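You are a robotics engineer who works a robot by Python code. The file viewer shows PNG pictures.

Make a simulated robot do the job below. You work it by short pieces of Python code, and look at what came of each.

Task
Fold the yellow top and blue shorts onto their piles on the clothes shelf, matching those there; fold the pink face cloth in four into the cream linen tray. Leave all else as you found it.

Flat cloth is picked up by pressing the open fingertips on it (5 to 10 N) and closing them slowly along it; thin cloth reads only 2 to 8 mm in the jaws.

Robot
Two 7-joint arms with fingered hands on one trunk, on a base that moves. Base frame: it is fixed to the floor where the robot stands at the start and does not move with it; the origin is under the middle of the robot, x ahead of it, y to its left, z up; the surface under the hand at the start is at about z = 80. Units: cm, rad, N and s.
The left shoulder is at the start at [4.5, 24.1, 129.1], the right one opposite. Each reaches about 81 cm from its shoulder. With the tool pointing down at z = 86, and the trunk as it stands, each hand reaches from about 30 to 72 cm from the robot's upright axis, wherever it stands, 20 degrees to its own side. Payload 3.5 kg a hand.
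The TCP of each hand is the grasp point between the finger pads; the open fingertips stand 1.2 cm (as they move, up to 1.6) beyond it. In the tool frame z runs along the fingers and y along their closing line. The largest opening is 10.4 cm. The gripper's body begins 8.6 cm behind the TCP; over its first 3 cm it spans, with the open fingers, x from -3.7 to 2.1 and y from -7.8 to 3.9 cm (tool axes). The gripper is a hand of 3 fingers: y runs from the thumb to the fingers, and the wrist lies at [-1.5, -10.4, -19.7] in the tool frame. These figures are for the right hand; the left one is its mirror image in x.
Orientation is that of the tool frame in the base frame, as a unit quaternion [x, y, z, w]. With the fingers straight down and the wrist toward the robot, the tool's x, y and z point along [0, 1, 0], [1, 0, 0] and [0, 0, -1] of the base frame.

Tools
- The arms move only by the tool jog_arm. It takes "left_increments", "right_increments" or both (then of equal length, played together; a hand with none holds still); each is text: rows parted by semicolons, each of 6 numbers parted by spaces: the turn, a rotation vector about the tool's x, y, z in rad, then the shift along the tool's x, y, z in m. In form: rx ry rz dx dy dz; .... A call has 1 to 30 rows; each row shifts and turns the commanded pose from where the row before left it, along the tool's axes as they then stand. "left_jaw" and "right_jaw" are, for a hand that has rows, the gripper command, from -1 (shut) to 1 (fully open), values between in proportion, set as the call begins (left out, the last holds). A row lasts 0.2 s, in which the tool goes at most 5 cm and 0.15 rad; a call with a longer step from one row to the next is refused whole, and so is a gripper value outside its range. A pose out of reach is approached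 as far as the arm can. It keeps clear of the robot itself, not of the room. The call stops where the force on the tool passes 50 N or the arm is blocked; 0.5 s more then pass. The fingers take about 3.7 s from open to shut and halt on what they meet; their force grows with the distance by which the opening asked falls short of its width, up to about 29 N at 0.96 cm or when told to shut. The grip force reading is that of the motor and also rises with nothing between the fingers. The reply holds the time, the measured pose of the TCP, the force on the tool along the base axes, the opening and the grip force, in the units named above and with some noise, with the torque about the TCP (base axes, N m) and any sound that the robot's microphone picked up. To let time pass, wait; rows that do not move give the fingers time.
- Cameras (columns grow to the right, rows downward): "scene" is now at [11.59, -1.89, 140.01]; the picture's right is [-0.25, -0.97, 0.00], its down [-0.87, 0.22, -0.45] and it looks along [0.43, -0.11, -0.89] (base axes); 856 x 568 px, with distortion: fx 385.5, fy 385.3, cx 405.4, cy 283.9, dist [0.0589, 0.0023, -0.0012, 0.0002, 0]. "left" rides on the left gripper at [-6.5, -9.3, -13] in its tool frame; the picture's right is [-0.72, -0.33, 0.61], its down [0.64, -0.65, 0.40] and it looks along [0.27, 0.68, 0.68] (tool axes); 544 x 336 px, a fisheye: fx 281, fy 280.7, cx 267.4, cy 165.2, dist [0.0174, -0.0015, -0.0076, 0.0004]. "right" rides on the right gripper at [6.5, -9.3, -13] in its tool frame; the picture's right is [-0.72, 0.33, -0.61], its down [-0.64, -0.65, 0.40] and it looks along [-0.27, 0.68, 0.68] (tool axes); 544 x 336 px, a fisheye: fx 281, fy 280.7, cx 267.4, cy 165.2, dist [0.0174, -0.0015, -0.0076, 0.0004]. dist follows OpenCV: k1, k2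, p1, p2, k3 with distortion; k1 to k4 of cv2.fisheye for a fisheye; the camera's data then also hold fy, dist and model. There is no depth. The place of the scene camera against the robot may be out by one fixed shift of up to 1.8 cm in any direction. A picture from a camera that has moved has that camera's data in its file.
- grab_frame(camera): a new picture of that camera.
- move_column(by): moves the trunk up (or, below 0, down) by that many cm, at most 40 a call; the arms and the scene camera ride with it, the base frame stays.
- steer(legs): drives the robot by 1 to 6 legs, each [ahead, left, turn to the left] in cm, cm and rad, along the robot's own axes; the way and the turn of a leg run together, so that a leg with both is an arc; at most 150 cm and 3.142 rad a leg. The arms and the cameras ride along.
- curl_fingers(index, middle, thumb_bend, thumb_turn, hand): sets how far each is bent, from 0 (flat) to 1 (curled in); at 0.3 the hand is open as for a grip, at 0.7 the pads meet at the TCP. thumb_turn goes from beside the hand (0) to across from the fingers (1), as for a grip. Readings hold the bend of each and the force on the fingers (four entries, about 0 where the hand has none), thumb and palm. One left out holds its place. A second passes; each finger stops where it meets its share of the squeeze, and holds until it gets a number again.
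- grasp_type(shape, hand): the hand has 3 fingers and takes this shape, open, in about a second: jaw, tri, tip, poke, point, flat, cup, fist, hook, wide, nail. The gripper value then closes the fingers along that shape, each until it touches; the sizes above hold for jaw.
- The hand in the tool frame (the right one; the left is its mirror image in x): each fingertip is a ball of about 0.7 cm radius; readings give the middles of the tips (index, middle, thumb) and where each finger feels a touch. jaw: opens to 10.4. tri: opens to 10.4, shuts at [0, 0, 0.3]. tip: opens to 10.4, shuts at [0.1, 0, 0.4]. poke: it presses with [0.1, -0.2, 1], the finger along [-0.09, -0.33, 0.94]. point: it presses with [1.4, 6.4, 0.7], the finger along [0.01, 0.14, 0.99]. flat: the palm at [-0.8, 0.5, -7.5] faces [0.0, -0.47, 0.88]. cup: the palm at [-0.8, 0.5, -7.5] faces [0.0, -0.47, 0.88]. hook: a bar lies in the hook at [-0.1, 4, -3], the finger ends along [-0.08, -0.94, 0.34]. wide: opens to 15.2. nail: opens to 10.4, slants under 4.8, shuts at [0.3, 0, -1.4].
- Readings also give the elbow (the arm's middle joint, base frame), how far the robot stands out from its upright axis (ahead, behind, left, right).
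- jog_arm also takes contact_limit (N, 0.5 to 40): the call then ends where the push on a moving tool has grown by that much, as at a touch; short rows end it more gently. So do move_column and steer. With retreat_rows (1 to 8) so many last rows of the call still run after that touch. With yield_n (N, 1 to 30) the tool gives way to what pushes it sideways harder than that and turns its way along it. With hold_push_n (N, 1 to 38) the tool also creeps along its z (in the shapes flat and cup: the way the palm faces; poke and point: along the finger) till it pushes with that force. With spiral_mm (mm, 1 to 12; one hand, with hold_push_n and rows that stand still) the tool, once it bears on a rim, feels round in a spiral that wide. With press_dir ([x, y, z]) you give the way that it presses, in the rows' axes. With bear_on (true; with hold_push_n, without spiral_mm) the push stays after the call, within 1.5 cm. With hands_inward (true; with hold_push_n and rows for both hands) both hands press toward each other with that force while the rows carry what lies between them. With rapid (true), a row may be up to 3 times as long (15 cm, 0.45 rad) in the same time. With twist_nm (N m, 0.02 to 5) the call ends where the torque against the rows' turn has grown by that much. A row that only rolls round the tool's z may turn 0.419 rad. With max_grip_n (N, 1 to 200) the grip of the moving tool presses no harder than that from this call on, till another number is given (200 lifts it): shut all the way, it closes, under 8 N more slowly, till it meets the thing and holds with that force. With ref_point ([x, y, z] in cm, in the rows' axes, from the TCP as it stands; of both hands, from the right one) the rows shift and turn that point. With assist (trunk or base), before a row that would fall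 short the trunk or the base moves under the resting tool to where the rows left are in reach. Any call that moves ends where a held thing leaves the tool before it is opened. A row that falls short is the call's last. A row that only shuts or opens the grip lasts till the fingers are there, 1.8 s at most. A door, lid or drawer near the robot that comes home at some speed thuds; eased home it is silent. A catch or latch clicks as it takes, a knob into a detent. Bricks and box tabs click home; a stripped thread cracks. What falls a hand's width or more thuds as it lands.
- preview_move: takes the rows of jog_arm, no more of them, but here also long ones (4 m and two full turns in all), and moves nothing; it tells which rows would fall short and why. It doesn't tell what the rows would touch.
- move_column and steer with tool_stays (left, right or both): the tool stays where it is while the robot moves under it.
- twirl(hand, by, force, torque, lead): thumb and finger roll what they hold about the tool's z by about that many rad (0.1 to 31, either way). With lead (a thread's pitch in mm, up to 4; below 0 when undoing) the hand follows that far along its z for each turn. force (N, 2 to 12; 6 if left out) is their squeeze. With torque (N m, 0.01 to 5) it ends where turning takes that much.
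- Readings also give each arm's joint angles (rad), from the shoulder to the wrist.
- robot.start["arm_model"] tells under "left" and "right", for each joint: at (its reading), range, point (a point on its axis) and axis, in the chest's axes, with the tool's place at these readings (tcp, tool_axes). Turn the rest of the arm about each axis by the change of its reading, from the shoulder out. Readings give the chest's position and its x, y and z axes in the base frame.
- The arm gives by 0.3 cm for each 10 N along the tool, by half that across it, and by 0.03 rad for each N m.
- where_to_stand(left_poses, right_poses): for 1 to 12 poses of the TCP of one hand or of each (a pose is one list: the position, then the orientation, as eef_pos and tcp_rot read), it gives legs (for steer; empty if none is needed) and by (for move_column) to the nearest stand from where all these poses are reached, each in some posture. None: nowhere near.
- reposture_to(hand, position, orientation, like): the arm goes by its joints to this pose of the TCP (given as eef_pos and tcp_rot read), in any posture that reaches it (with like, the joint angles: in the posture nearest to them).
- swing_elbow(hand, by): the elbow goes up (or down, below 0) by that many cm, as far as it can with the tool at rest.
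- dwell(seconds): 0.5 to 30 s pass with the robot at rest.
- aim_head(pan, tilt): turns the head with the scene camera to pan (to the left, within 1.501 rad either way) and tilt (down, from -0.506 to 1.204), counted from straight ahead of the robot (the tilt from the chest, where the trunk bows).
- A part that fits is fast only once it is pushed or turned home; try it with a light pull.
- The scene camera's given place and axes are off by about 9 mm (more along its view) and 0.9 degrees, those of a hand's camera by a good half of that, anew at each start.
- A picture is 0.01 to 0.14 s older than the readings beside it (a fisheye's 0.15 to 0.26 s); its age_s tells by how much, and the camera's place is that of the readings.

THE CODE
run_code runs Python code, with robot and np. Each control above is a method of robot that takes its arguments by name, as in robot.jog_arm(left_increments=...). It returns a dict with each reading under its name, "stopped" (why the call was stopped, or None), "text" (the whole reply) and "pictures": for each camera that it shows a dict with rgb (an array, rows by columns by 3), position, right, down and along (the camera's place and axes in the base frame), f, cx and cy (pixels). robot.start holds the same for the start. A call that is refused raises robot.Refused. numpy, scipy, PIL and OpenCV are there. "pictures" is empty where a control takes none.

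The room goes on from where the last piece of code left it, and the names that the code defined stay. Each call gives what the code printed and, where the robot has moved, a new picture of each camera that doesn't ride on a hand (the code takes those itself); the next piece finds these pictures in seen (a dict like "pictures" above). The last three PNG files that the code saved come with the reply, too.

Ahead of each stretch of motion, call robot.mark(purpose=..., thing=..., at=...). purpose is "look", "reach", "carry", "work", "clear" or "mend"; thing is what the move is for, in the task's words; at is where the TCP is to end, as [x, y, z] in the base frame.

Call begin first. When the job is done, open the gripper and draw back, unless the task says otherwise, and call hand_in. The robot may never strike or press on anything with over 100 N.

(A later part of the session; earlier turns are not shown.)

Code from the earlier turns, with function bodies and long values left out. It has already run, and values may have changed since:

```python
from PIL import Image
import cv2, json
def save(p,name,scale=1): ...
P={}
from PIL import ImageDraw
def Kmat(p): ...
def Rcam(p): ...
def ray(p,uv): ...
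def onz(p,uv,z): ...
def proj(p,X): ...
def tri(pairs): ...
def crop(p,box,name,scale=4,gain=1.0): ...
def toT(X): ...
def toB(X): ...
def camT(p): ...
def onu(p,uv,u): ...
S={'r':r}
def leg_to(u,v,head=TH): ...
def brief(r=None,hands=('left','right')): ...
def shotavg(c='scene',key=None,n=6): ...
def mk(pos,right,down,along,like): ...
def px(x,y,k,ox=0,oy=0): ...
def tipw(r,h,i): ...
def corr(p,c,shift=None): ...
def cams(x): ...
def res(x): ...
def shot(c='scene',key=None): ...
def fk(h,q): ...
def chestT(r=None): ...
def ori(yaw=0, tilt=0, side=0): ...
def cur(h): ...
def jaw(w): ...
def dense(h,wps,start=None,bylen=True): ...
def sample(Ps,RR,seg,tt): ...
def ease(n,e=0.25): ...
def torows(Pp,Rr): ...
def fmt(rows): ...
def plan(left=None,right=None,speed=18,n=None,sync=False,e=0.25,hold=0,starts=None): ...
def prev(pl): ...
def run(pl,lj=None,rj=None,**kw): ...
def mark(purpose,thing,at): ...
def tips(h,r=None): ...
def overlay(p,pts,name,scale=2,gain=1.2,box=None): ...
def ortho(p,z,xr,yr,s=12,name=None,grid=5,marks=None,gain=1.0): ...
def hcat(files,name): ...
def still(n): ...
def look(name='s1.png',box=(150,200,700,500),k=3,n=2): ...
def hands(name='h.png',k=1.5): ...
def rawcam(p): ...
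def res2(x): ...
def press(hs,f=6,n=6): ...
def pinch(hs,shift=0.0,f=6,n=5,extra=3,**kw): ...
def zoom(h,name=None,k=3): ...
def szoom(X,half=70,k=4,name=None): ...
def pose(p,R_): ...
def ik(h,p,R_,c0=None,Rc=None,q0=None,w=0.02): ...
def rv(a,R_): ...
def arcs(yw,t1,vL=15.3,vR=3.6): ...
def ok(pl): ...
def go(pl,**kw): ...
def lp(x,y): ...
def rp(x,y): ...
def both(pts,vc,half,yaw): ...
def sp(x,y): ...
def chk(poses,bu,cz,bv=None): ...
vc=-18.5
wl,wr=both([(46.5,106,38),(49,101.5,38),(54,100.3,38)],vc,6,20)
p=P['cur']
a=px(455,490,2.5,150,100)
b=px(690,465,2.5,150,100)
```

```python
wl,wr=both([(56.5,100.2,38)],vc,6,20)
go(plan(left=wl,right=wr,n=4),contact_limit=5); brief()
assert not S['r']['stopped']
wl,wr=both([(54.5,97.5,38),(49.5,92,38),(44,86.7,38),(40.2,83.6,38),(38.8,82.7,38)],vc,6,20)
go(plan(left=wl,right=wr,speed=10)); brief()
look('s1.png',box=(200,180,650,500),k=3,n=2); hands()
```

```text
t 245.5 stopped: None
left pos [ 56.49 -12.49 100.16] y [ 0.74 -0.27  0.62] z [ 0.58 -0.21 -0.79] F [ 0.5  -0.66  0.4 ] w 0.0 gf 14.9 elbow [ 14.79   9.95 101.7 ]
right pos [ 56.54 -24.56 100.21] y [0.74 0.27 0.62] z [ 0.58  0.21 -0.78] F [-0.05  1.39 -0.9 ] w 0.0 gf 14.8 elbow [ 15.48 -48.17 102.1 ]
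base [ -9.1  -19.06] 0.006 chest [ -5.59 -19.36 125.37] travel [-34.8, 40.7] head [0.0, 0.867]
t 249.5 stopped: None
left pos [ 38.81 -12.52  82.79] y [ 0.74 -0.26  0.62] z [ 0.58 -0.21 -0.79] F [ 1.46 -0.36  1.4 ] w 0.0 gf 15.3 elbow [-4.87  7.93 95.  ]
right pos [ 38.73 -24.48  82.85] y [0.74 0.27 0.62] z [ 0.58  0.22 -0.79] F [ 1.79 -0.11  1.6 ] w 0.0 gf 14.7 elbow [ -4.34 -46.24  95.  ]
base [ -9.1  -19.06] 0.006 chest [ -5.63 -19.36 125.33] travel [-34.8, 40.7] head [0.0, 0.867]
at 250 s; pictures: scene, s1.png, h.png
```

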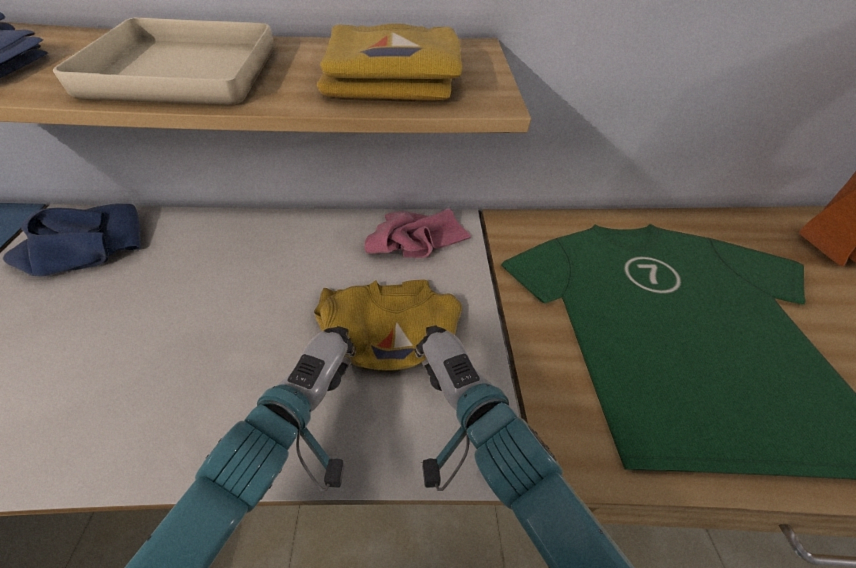

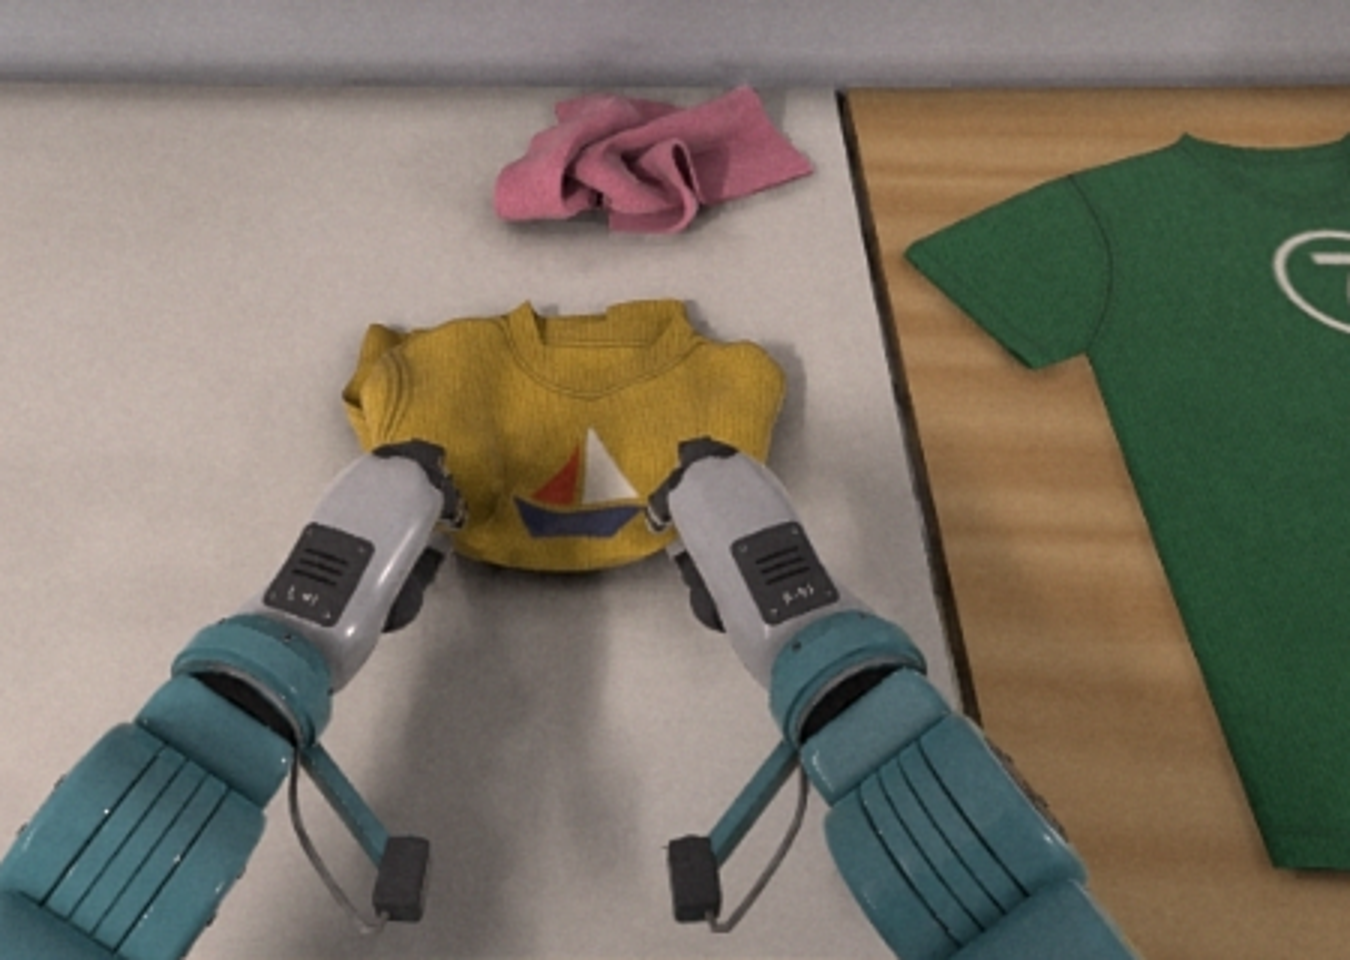

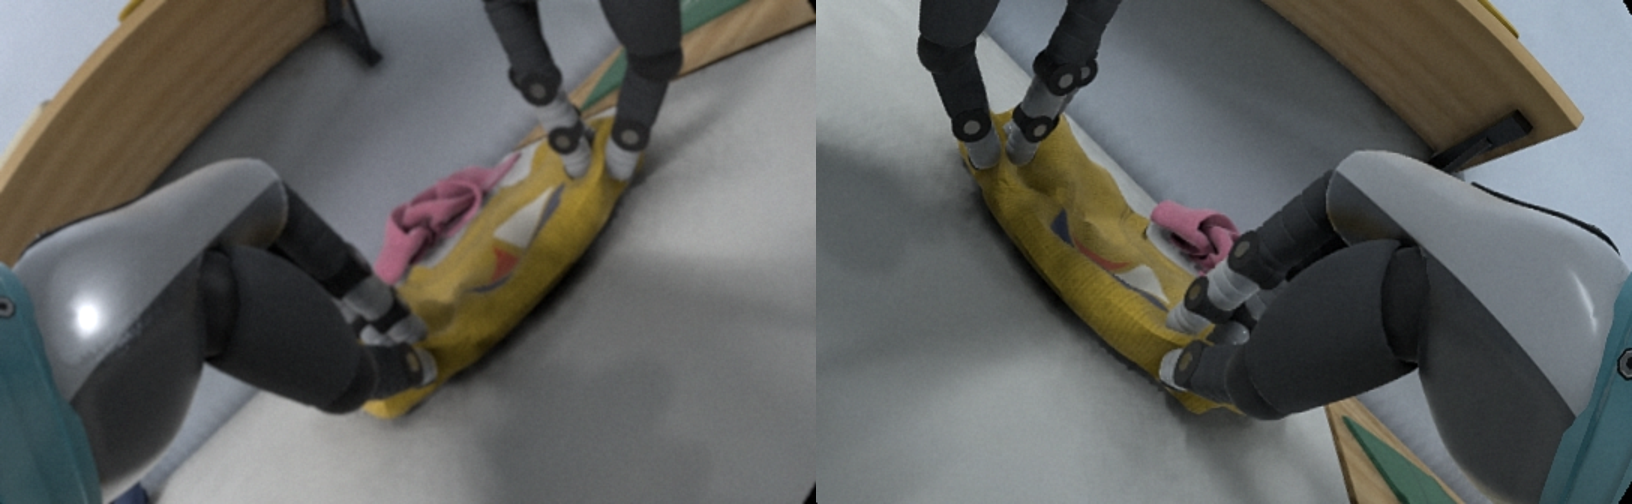

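```python
p=shotavg('scene','cur',4)
ortho(p,82,(30,66),(-38,2),s=26,name='o1.png',gain=1.3)
```

```text
at 250 s; pictures: o1.png
```

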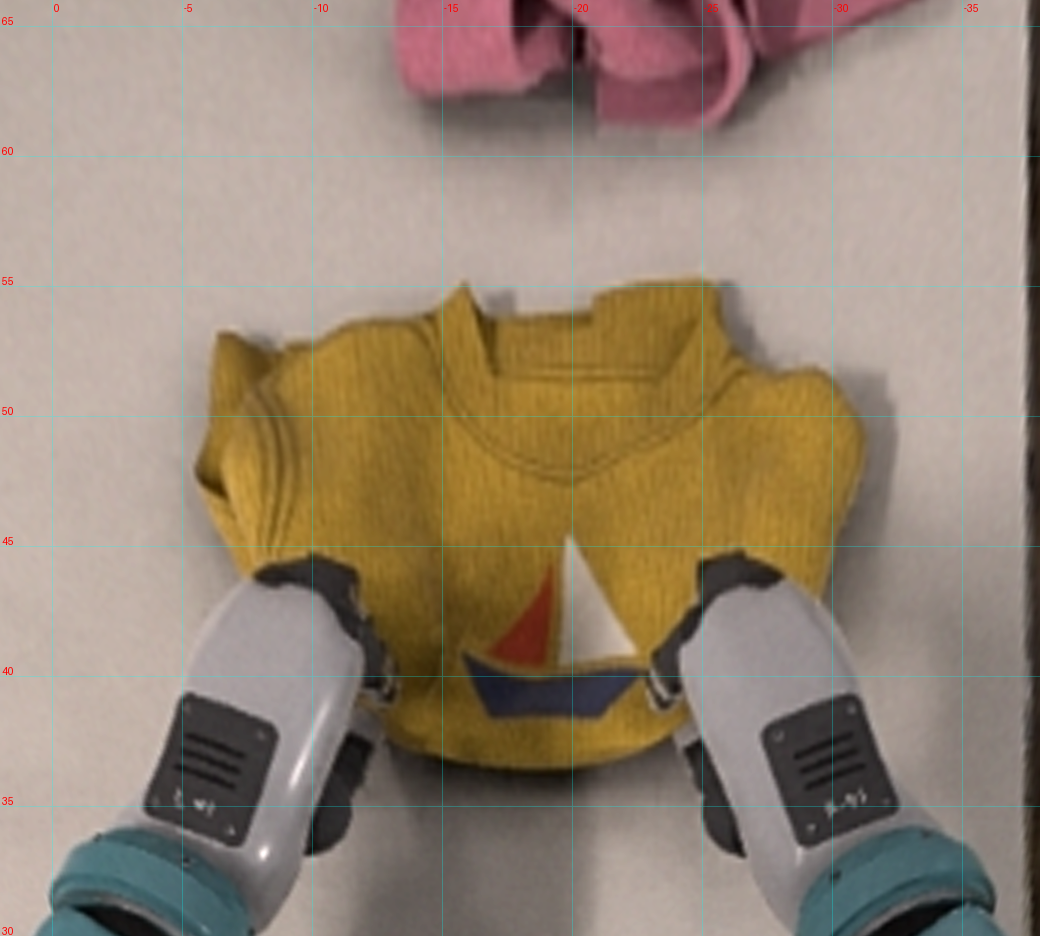

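```python
mark('mend','yellow top',[47.5,-35,86])
pl1=plan(left=[([38.3,vc+6.2,84.0],ori(-20,38))],right=[([38.3,vc-6.2,84.0],ori(20,38))],n=6,e=0)
go(pl1,lj=jaw(3.8),rj=jaw(3.8)); 
wl=[([37.5,-10.5,87.5],ori(-25,38)),([42,-4.5,88.5],ori(-45,37)),([47.5,-2.2,86],ori(-62,35))]
wr=[([37.5,-26.5,87.5],ori(25,38)),([42,-32.5,88.5],ori(45,37)),([47.5,-35,86],ori(62,35))]
go(plan(left=wl,right=wr,speed=16)); brief()
p=shotavg('scene','cur',4)
ortho(p,82,(30,66),(-38,2),s=26,name='o1.png',gain=1.3); hands(k=1.7)
```

```text
t 253.8 stopped: None
left pos [47.52 -2.22 86.02] y [ 0.38 -0.73  0.57] z [ 0.27 -0.5  -0.82] F [ 1.24 -0.89  0.1 ] w 3.98 gf 0.1 elbow [ 18.03  22.06 113.  ]
right pos [ 47.53 -35.04  86.06] y [0.38 0.72 0.58] z [ 0.27  0.51 -0.81] F [ 0.07  0.35 -1.4 ] w 3.78 gf 0.0 elbow [ 17.88 -60.52 112.3 ]
base [ -9.1  -19.06] 0.006 chest [ -5.62 -19.37 125.3 ] travel [-34.8, 40.7] head [0.0, 0.867]
at 254 s; pictures: scene, o1.png, h.png
```

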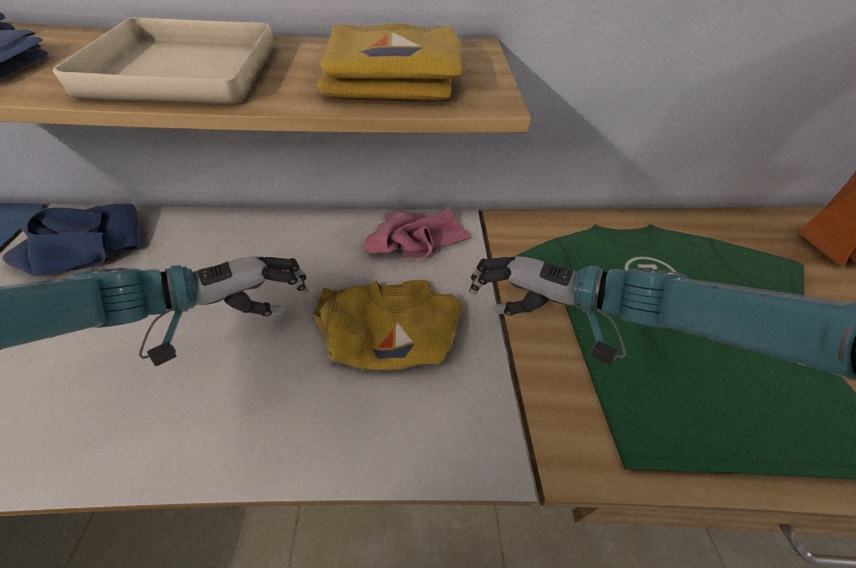

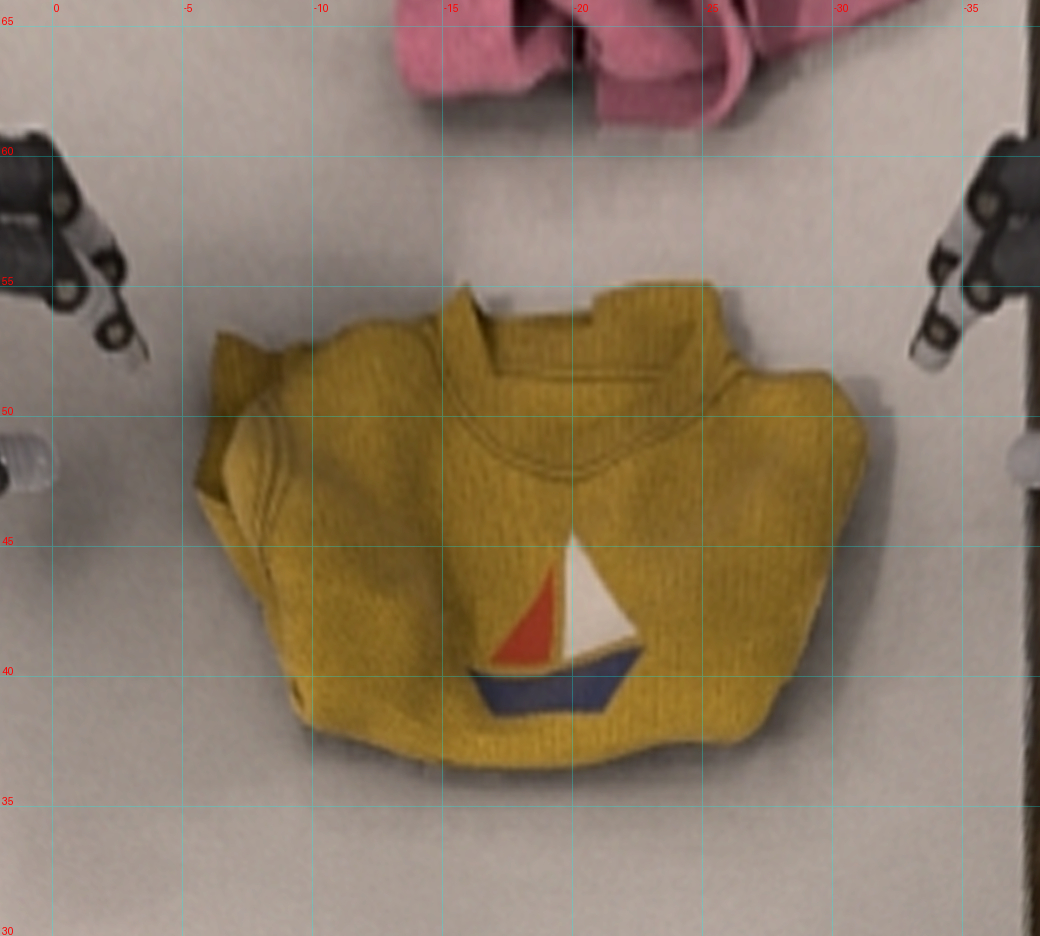

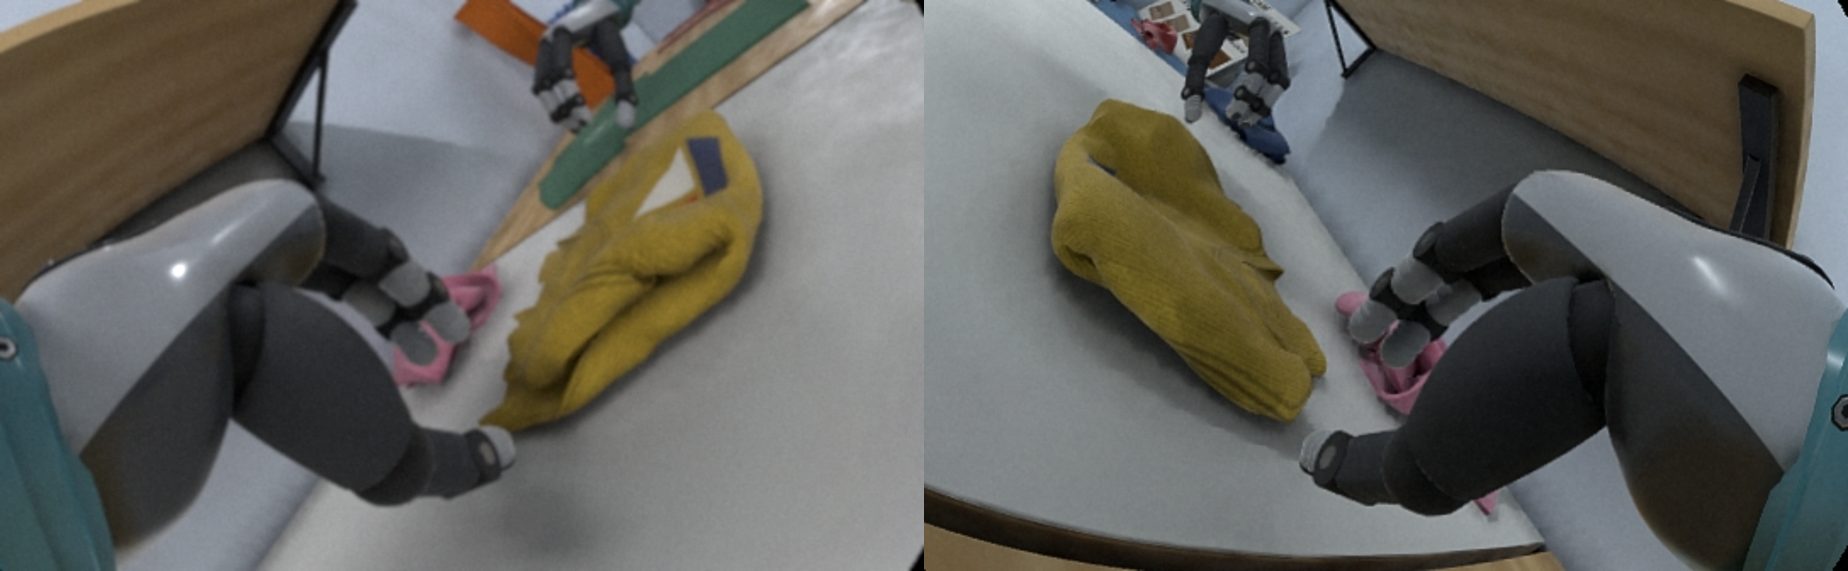

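```python
L=shotavg('left','L',4);R=shotavg('right','R',4)
def upright(p,X,half=11,N=700,name=None,gain=1.5,pts=()):
    # virtual pinhole view from camera p, centred on X, with world z up
    o=np.array(p['position']); a=np.array(X,float)-o; D=np.linalg.norm(a); a/=D
    rt=np.cross(a,[0,0,1]); rt/=np.linalg.norm(rt); dn=np.cross(a,rt)
    g=(np.arange(N)+.5-N/2)/N*2*half
    G=np.array(X,float)+g[None,:,None]*rt+g[:,None,None]*dn
    uv=proj(p,G.reshape(-1,3)).reshape(N,N,2).astype(np.float32)
    im=cv2.remap(np.clip(p['rgb']*gain,0,255).astype(np.uint8),uv[...,0],uv[...,1],cv2.INTER_CUBIC)
    im=Image.fromarray(im); d=ImageDraw.Draw(im)
    for q in pts:
        w=np.array(q,float)-o; w=w/(w@a)*D; x=(w@rt)/(2*half)*N+N/2; y=(w@dn)/(2*half)*N+N/2
        d.ellipse([x-3,y-3,x+3,y+3],outline=(255,0,0),width=2)
    def back(x,y):
        Xp=np.array(X,float)+(x-N/2)/N*2*half*rt+(y-N/2)/N*2*half*dn
        return tuple(proj(p,Xp)[0])
    if name: im.save(name)
    return im,back
import cv2
iL,bL=upright(L,[46,-9,82],10,800); iR,bR=upright(R,[46,-28,82],10,800)
hcat([iL,iR],'h.png')
```

```text
at 254 s; pictures: h.png
```

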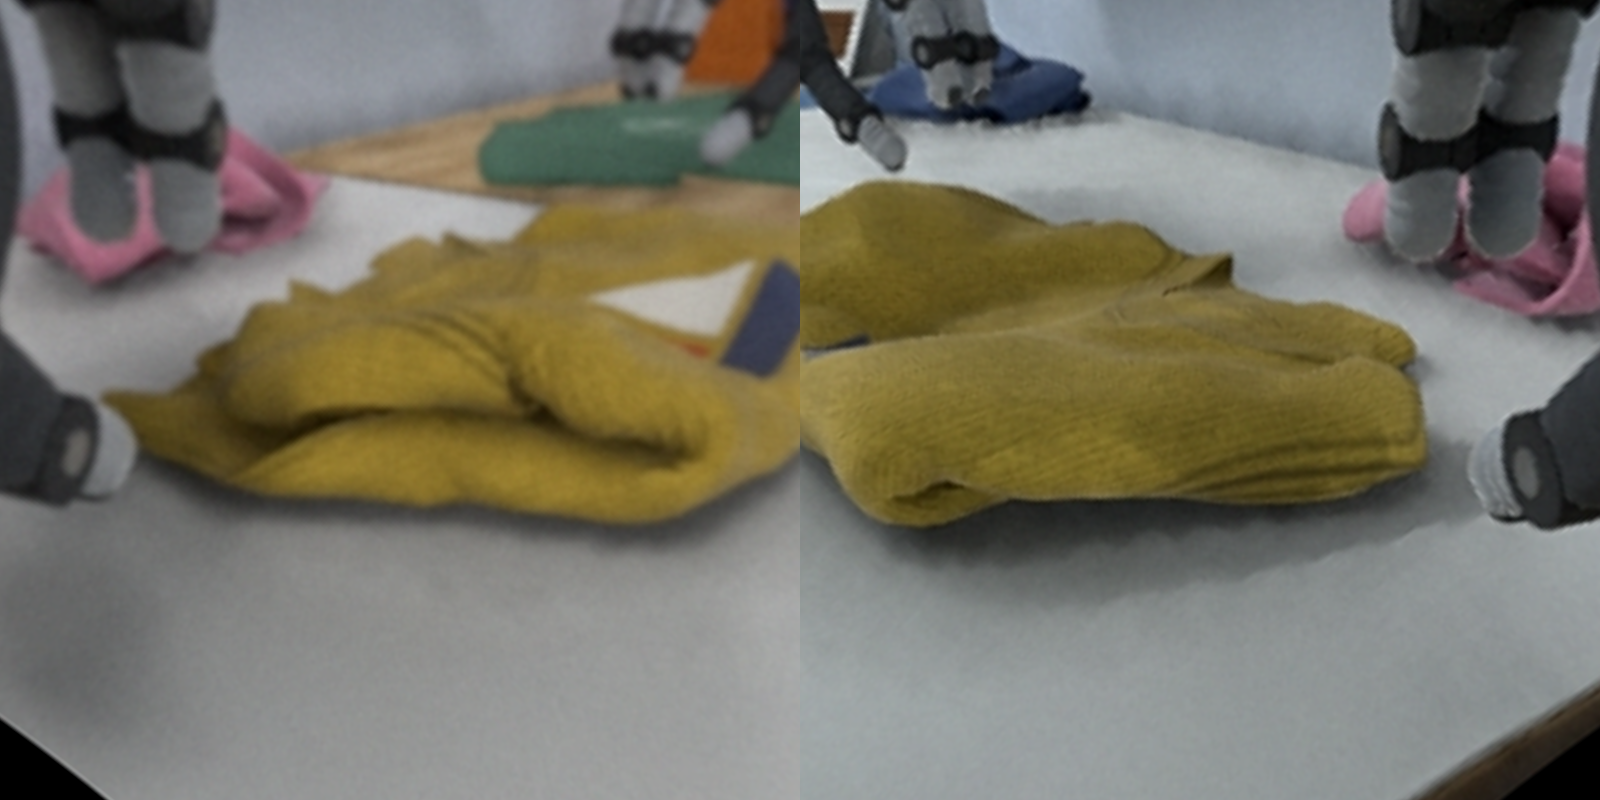

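```python
p=P['cur']
def sp(u,v,z=82): return tuple(proj(p,[u,v,z])[0])
print('hem corner',tri([(L,bL(105,397)),(p,sp(53.3,-6.4))]))
print('collar tip L',tri([(L,bL(292,281)),(p,sp(55.1,-15.8))]), tri([(L,bL(292,281)),(R,bR(430,256))]))
print('flap start',tri([(L,bL(240,484)),(p,sp(47.2,-5.6))]))
print('armpit',tri([(L,bL(520,378)),(p,sp(43.5,-7.9))]))
def onv(pp,uv,v):
    d=ray(pp,uv)[0]; o=np.array(pp['position']); return (o+d*(v-o[1])/d[1]).round(1)
for nm,xy in [('sh low',(300,425)),('sh out',(280,390)),('sh top',(330,325)),('sh far',(215,380)),('gap',(400,410))]:
    print(nm,[onv(L,bL(*xy),v) for v in (-7,-8,-9)])
for nm,xy in [('R corner top',(615,375)),('R corner low',(620,462)),('R edge low',(450,500)),('R edge top',(450,380))]:
    print(nm,[onv(R,bR(*xy),v) for v in (-29,-30,-31)])
print(L['position'],R['position'],p['position'])
```

```text
hem corner (array([54.  , -6.2 , 81.11]), [0.06, 0.06])
collar tip L (array([ 55.35, -15.79,  81.7 ]), [0.02, 0.02]) (array([ 55.4 , -15.91,  81.56]), [0.08, 0.08])
flap start (array([48.09, -5.27, 80.74]), [0.05, 0.05])
armpit (array([42.38, -8.31, 83.71]), [0.03, 0.03])
sh low [array([47.6, -7. , 81.7]), array([48.5, -8. , 81. ]), array([49.3, -9. , 80.4])]
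sh out [array([48.2, -7. , 82.5]), array([49.1, -8. , 81.9]), array([50. , -9. , 81.3])]
sh top [array([46.5, -7. , 84.5]), array([47.4, -8. , 84. ]), array([48.2, -9. , 83.5])]
sh far [array([50.4, -7. , 82.2]), array([51.5, -8. , 81.6]), array([52.5, -9. , 80.9])]
gap [array([44.6, -7. , 82.9]), array([45.3, -8. , 82.3]), array([46. , -9. , 81.7])]
R corner top [array([ 52.6, -29. ,  81.5]), array([ 51.4, -30. ,  82.1]), array([ 50.3, -31. ,  82.7])]
R corner low [array([ 53.2, -29. ,  78.5]), array([ 52. , -30. ,  79.3]), array([ 50.9, -31. ,  80.2])]
R edge low [array([ 46.9, -29. ,  79.3]), array([ 46.1, -30. ,  80.1]), array([ 45.4, -31. ,  80.8])]
R edge top [array([ 46.8, -29. ,  82.7]), array([ 46. , -30. ,  83.3]), array([ 45.3, -31. ,  83.8])]
[34.57  7.84 91.48] [ 35.02 -44.81  91.22] [  7.   -20.88 135.63]
at 254 s; pictures: none, as the robot has not moved
```

```python
RL=ori(-74,33); RR_=ori(72,33)
mark('mend','yellow top',[48.9,-29.3,81.9])
pl=plan(left=[([47.9,-4.6,84.6],RL),([48.2,-6.9,83.8],RL)],right=[([48.0,-33,83.6],RR_),([48.3,-31.0,82.7],RR_)],speed=7)
go(pl); brief()
L=shotavg('left','L',3);R=shotavg('right','R',3)
iL,bL=upright(L,[48,-8,82.5],7,700); iR,bR=upright(R,[48,-30,82],7,700)
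hcat([iL,iR],'h.png')
print(tips('left'),tips('right'))
```

```text
t 255.8 stopped: None
left pos [48.21 -6.87 83.84] y [ 0.23 -0.8   0.55] z [ 0.15 -0.53 -0.84] F [ 1.77 -0.34  0.4 ] w 3.98 gf 0.1 elbow [ 21.56  13.46 110.8 ]
right pos [ 48.28 -30.92  82.65] y [0.26 0.8  0.54] z [ 0.17  0.52 -0.84] F [ 1.43 -0.81 -1.7 ] w 3.78 gf 0.0 elbow [ 21.13 -52.3  110.  ]
base [ -9.1  -19.06] 0.006 chest [ -5.62 -19.37 125.3 ] travel [-34.8, 40.7] head [0.0, 0.867]
[[48.35 -9.26 84.95]
 [49.88 -8.99 84.98]
 [47.58 -4.81 82.07]] [[ 48.48 -28.49  83.7 ]
 [ 50.17 -28.93  83.81]
 [ 47.63 -33.04  80.87]]
at 256 s; pictures: scene, h.png
```

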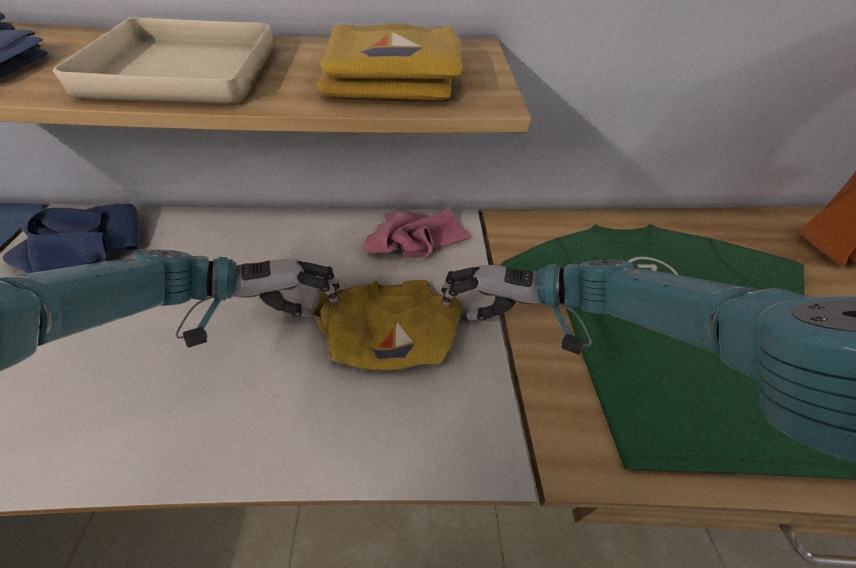

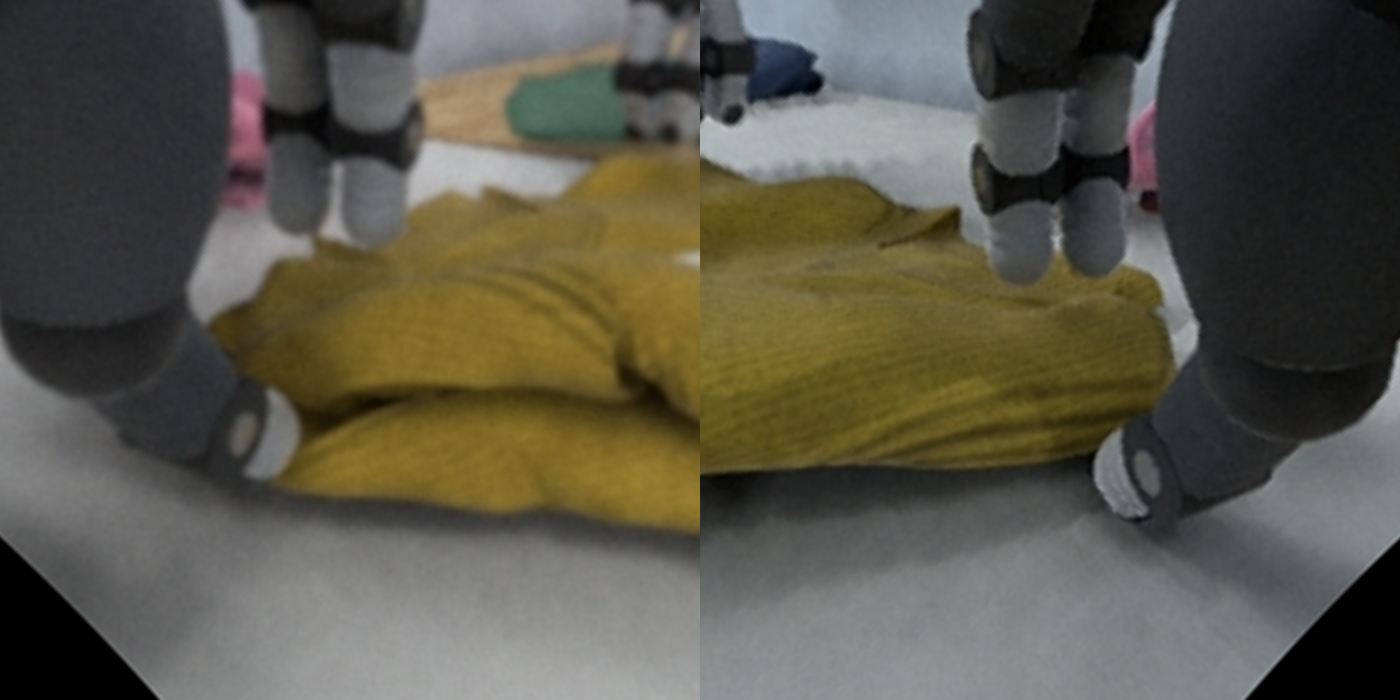

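```python
pl=plan(left=[([48.4,-8.9,82.75],RL)],right=[([48.5,-29.0,81.65],RR_)],n=5,e=0,hold=4)
go(pl,lj=-1,rj=-1,max_grip_n=15); brief()
pl=plan(left=[([47.6,-8.7,86],RL),([45.8,-8.6,89.2],RL)],right=[([47.7,-29.2,85.5],RR_),([45.9,-29.3,89.0],RR_)],speed=9)
go(pl); brief()
L=shotavg('left','L',2);R=shotavg('right','R',2)
iL,bL=upright(L,[46,-10,85],12,700); iR,bR=upright(R,[46,-28,85],12,700)
hcat([iL,iR],'h.png'); look('s1.png',box=(250,220,550,420),k=4)
```

```text
t 258.1 stopped: None
left pos [48.39 -8.94 82.73] y [ 0.24 -0.81  0.54] z [ 0.15 -0.52 -0.84] F [ 1.97 -0.8   0.7 ] w 0.0 gf 15.2 elbow [ 21.62  11.53 109.9 ]
right pos [ 48.57 -29.07  81.72] y [0.26 0.8  0.54] z [ 0.17  0.51 -0.84] F [ 1.4  -0.49  0.8 ] w 0.0 gf 15.2 elbow [ 21.41 -49.36 109.  ]
base [ -9.1  -19.06] 0.006 chest [ -5.63 -19.36 125.3 ] travel [-34.8, 40.7] head [0.0, 0.867]
t 260.2 stopped: None
left pos [45.77 -8.53 89.14] y [ 0.23 -0.81  0.55] z [ 0.15 -0.52 -0.84] F [ 2.32 -0.1   0.1 ] w 0.0 gf 15.0 elbow [ 20.46  20.16 115.3 ]
right pos [ 45.79 -29.3   88.94] y [0.26 0.8  0.55] z [ 0.17  0.52 -0.84] F [ 0.94  0.61 -2.8 ] w 0.0 gf 15.4 elbow [ 20.21 -59.1  114.7 ]
base [ -9.1  -19.06] 0.006 chest [ -5.61 -19.35 125.3 ] travel [-34.8, 40.7] head [0.0, 0.867]
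at 263 s; pictures: scene, h.png, s1.png
```

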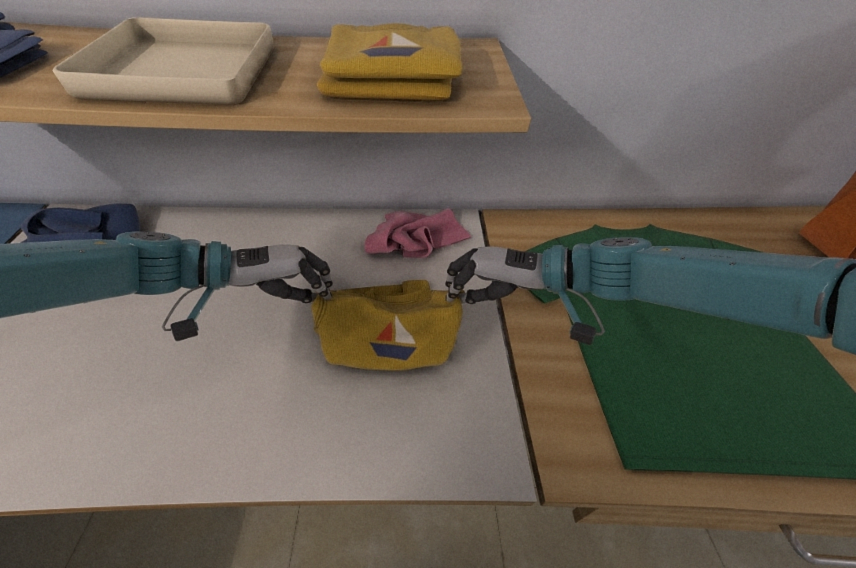

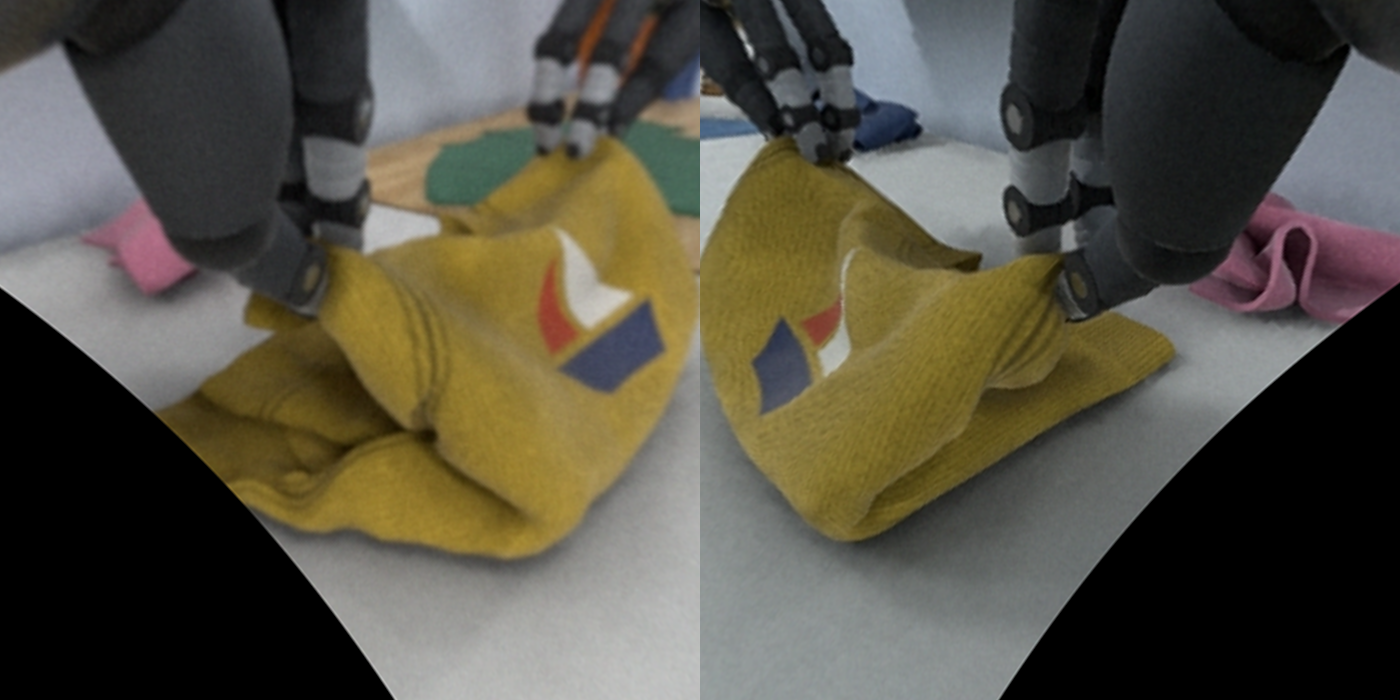

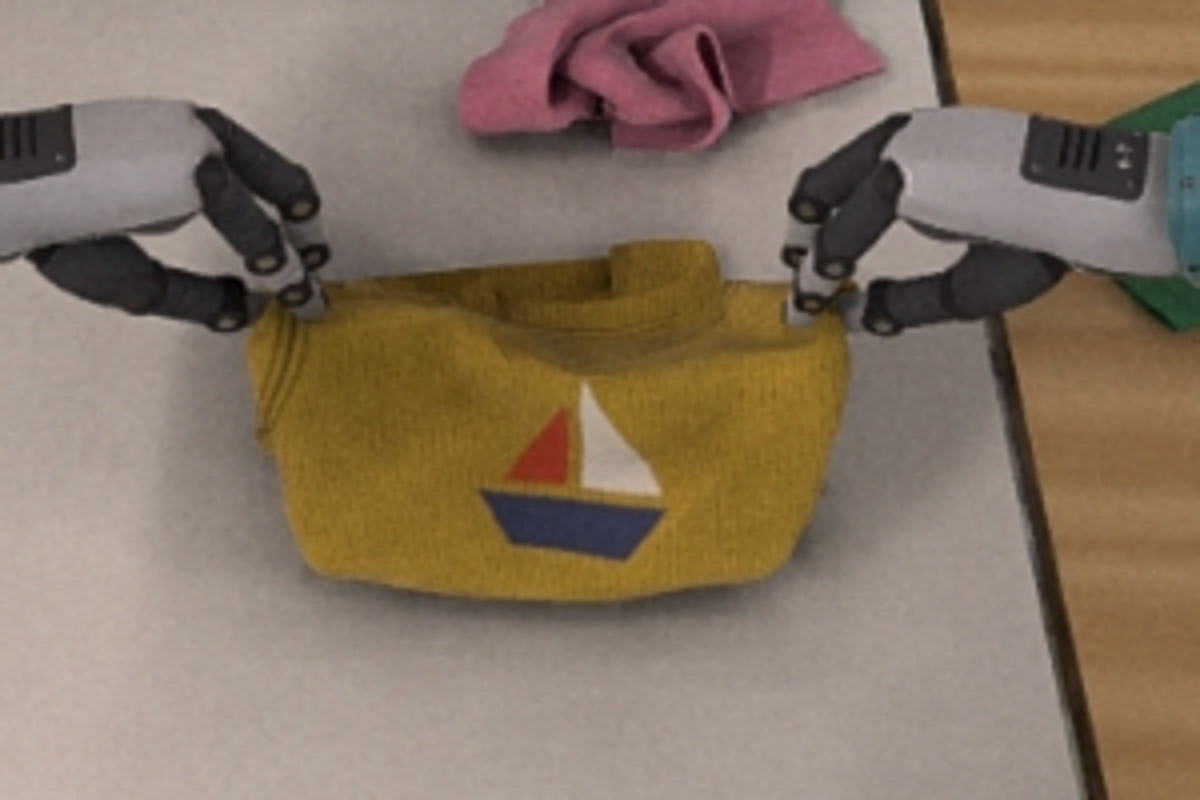

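```python
mark('mend','yellow top',[25,-31,84])
def arc(c,r,angs): return [(c[0]+r*np.cos(np.radians(a)),c[1]+r*np.sin(np.radians(a))) for a in angs]
A=arc((37.3,81.8),12.4,[65,90,115,140,163])
vl=[-7.4,-6.4,-6.0,-6.0,-6.0]; vr=[-30.1,-30.8,-31.1,-31.1,-31.1]
rot=[8,18,22,15,5]
wl=[([u,v,z],rv(a,RL)) for (u,z),v,a in zip(A,vl,rot)]
wr=[([u,v,z],rv(a,RR_)) for (u,z),v,a in zip(A,vr,rot)]
pl=plan(left=wl,right=wr,speed=16,sync=True)
print(np.round(A,1), ok(pl))
```

```text
[[42.5 93. ]
 [37.3 94.2]
 [32.1 93. ]
 [27.8 89.8]
 [25.4 85.4]] True
at 263 s; pictures: scene
```

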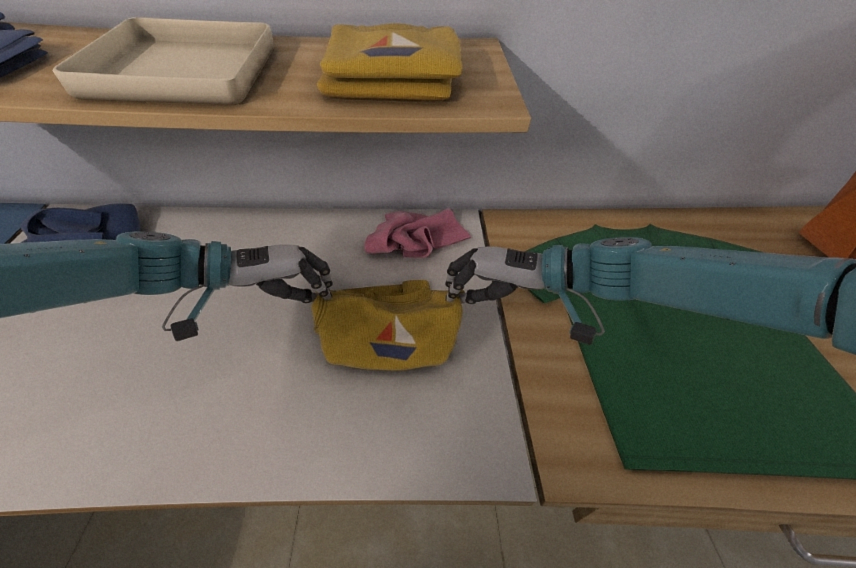

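```python
rot=[12,32,45]
wl=[([u,v,z],rv(a,RL)) for (u,z),v,a in zip(A[:3],vl,rot)]
wr=[([u,v,z],rv(a,RR_)) for (u,z),v,a in zip(A[:3],vr,rot)]
pl=plan(left=wl,right=wr,speed=16,sync=True)
go(pl); brief()
look('s1.png',box=(250,220,550,460),k=4,n=1); hands()
```

```text
t 266.6 stopped: None
left pos [31.96 -6.02 93.11] y [-0.22 -0.81  0.55] z [ 0.7  -0.52 -0.49] F [ 4.16 -6.49  0.9 ] w 0.0 gf 14.6 elbow [  4.05  30.48 111.3 ]
right pos [ 32.06 -31.09  93.07] y [-0.2   0.8   0.57] z [ 0.72  0.52 -0.47] F [ 1.97  3.55 -2.2 ] w 0.0 gf 15.1 elbow [  2.92 -68.03 108.9 ]
base [ -9.1  -19.06] 0.006 chest [ -5.64 -19.37 125.39] travel [-34.8, 40.7] head [0.0, 0.867]
at 268 s; pictures: scene, s1.png, h.png
```

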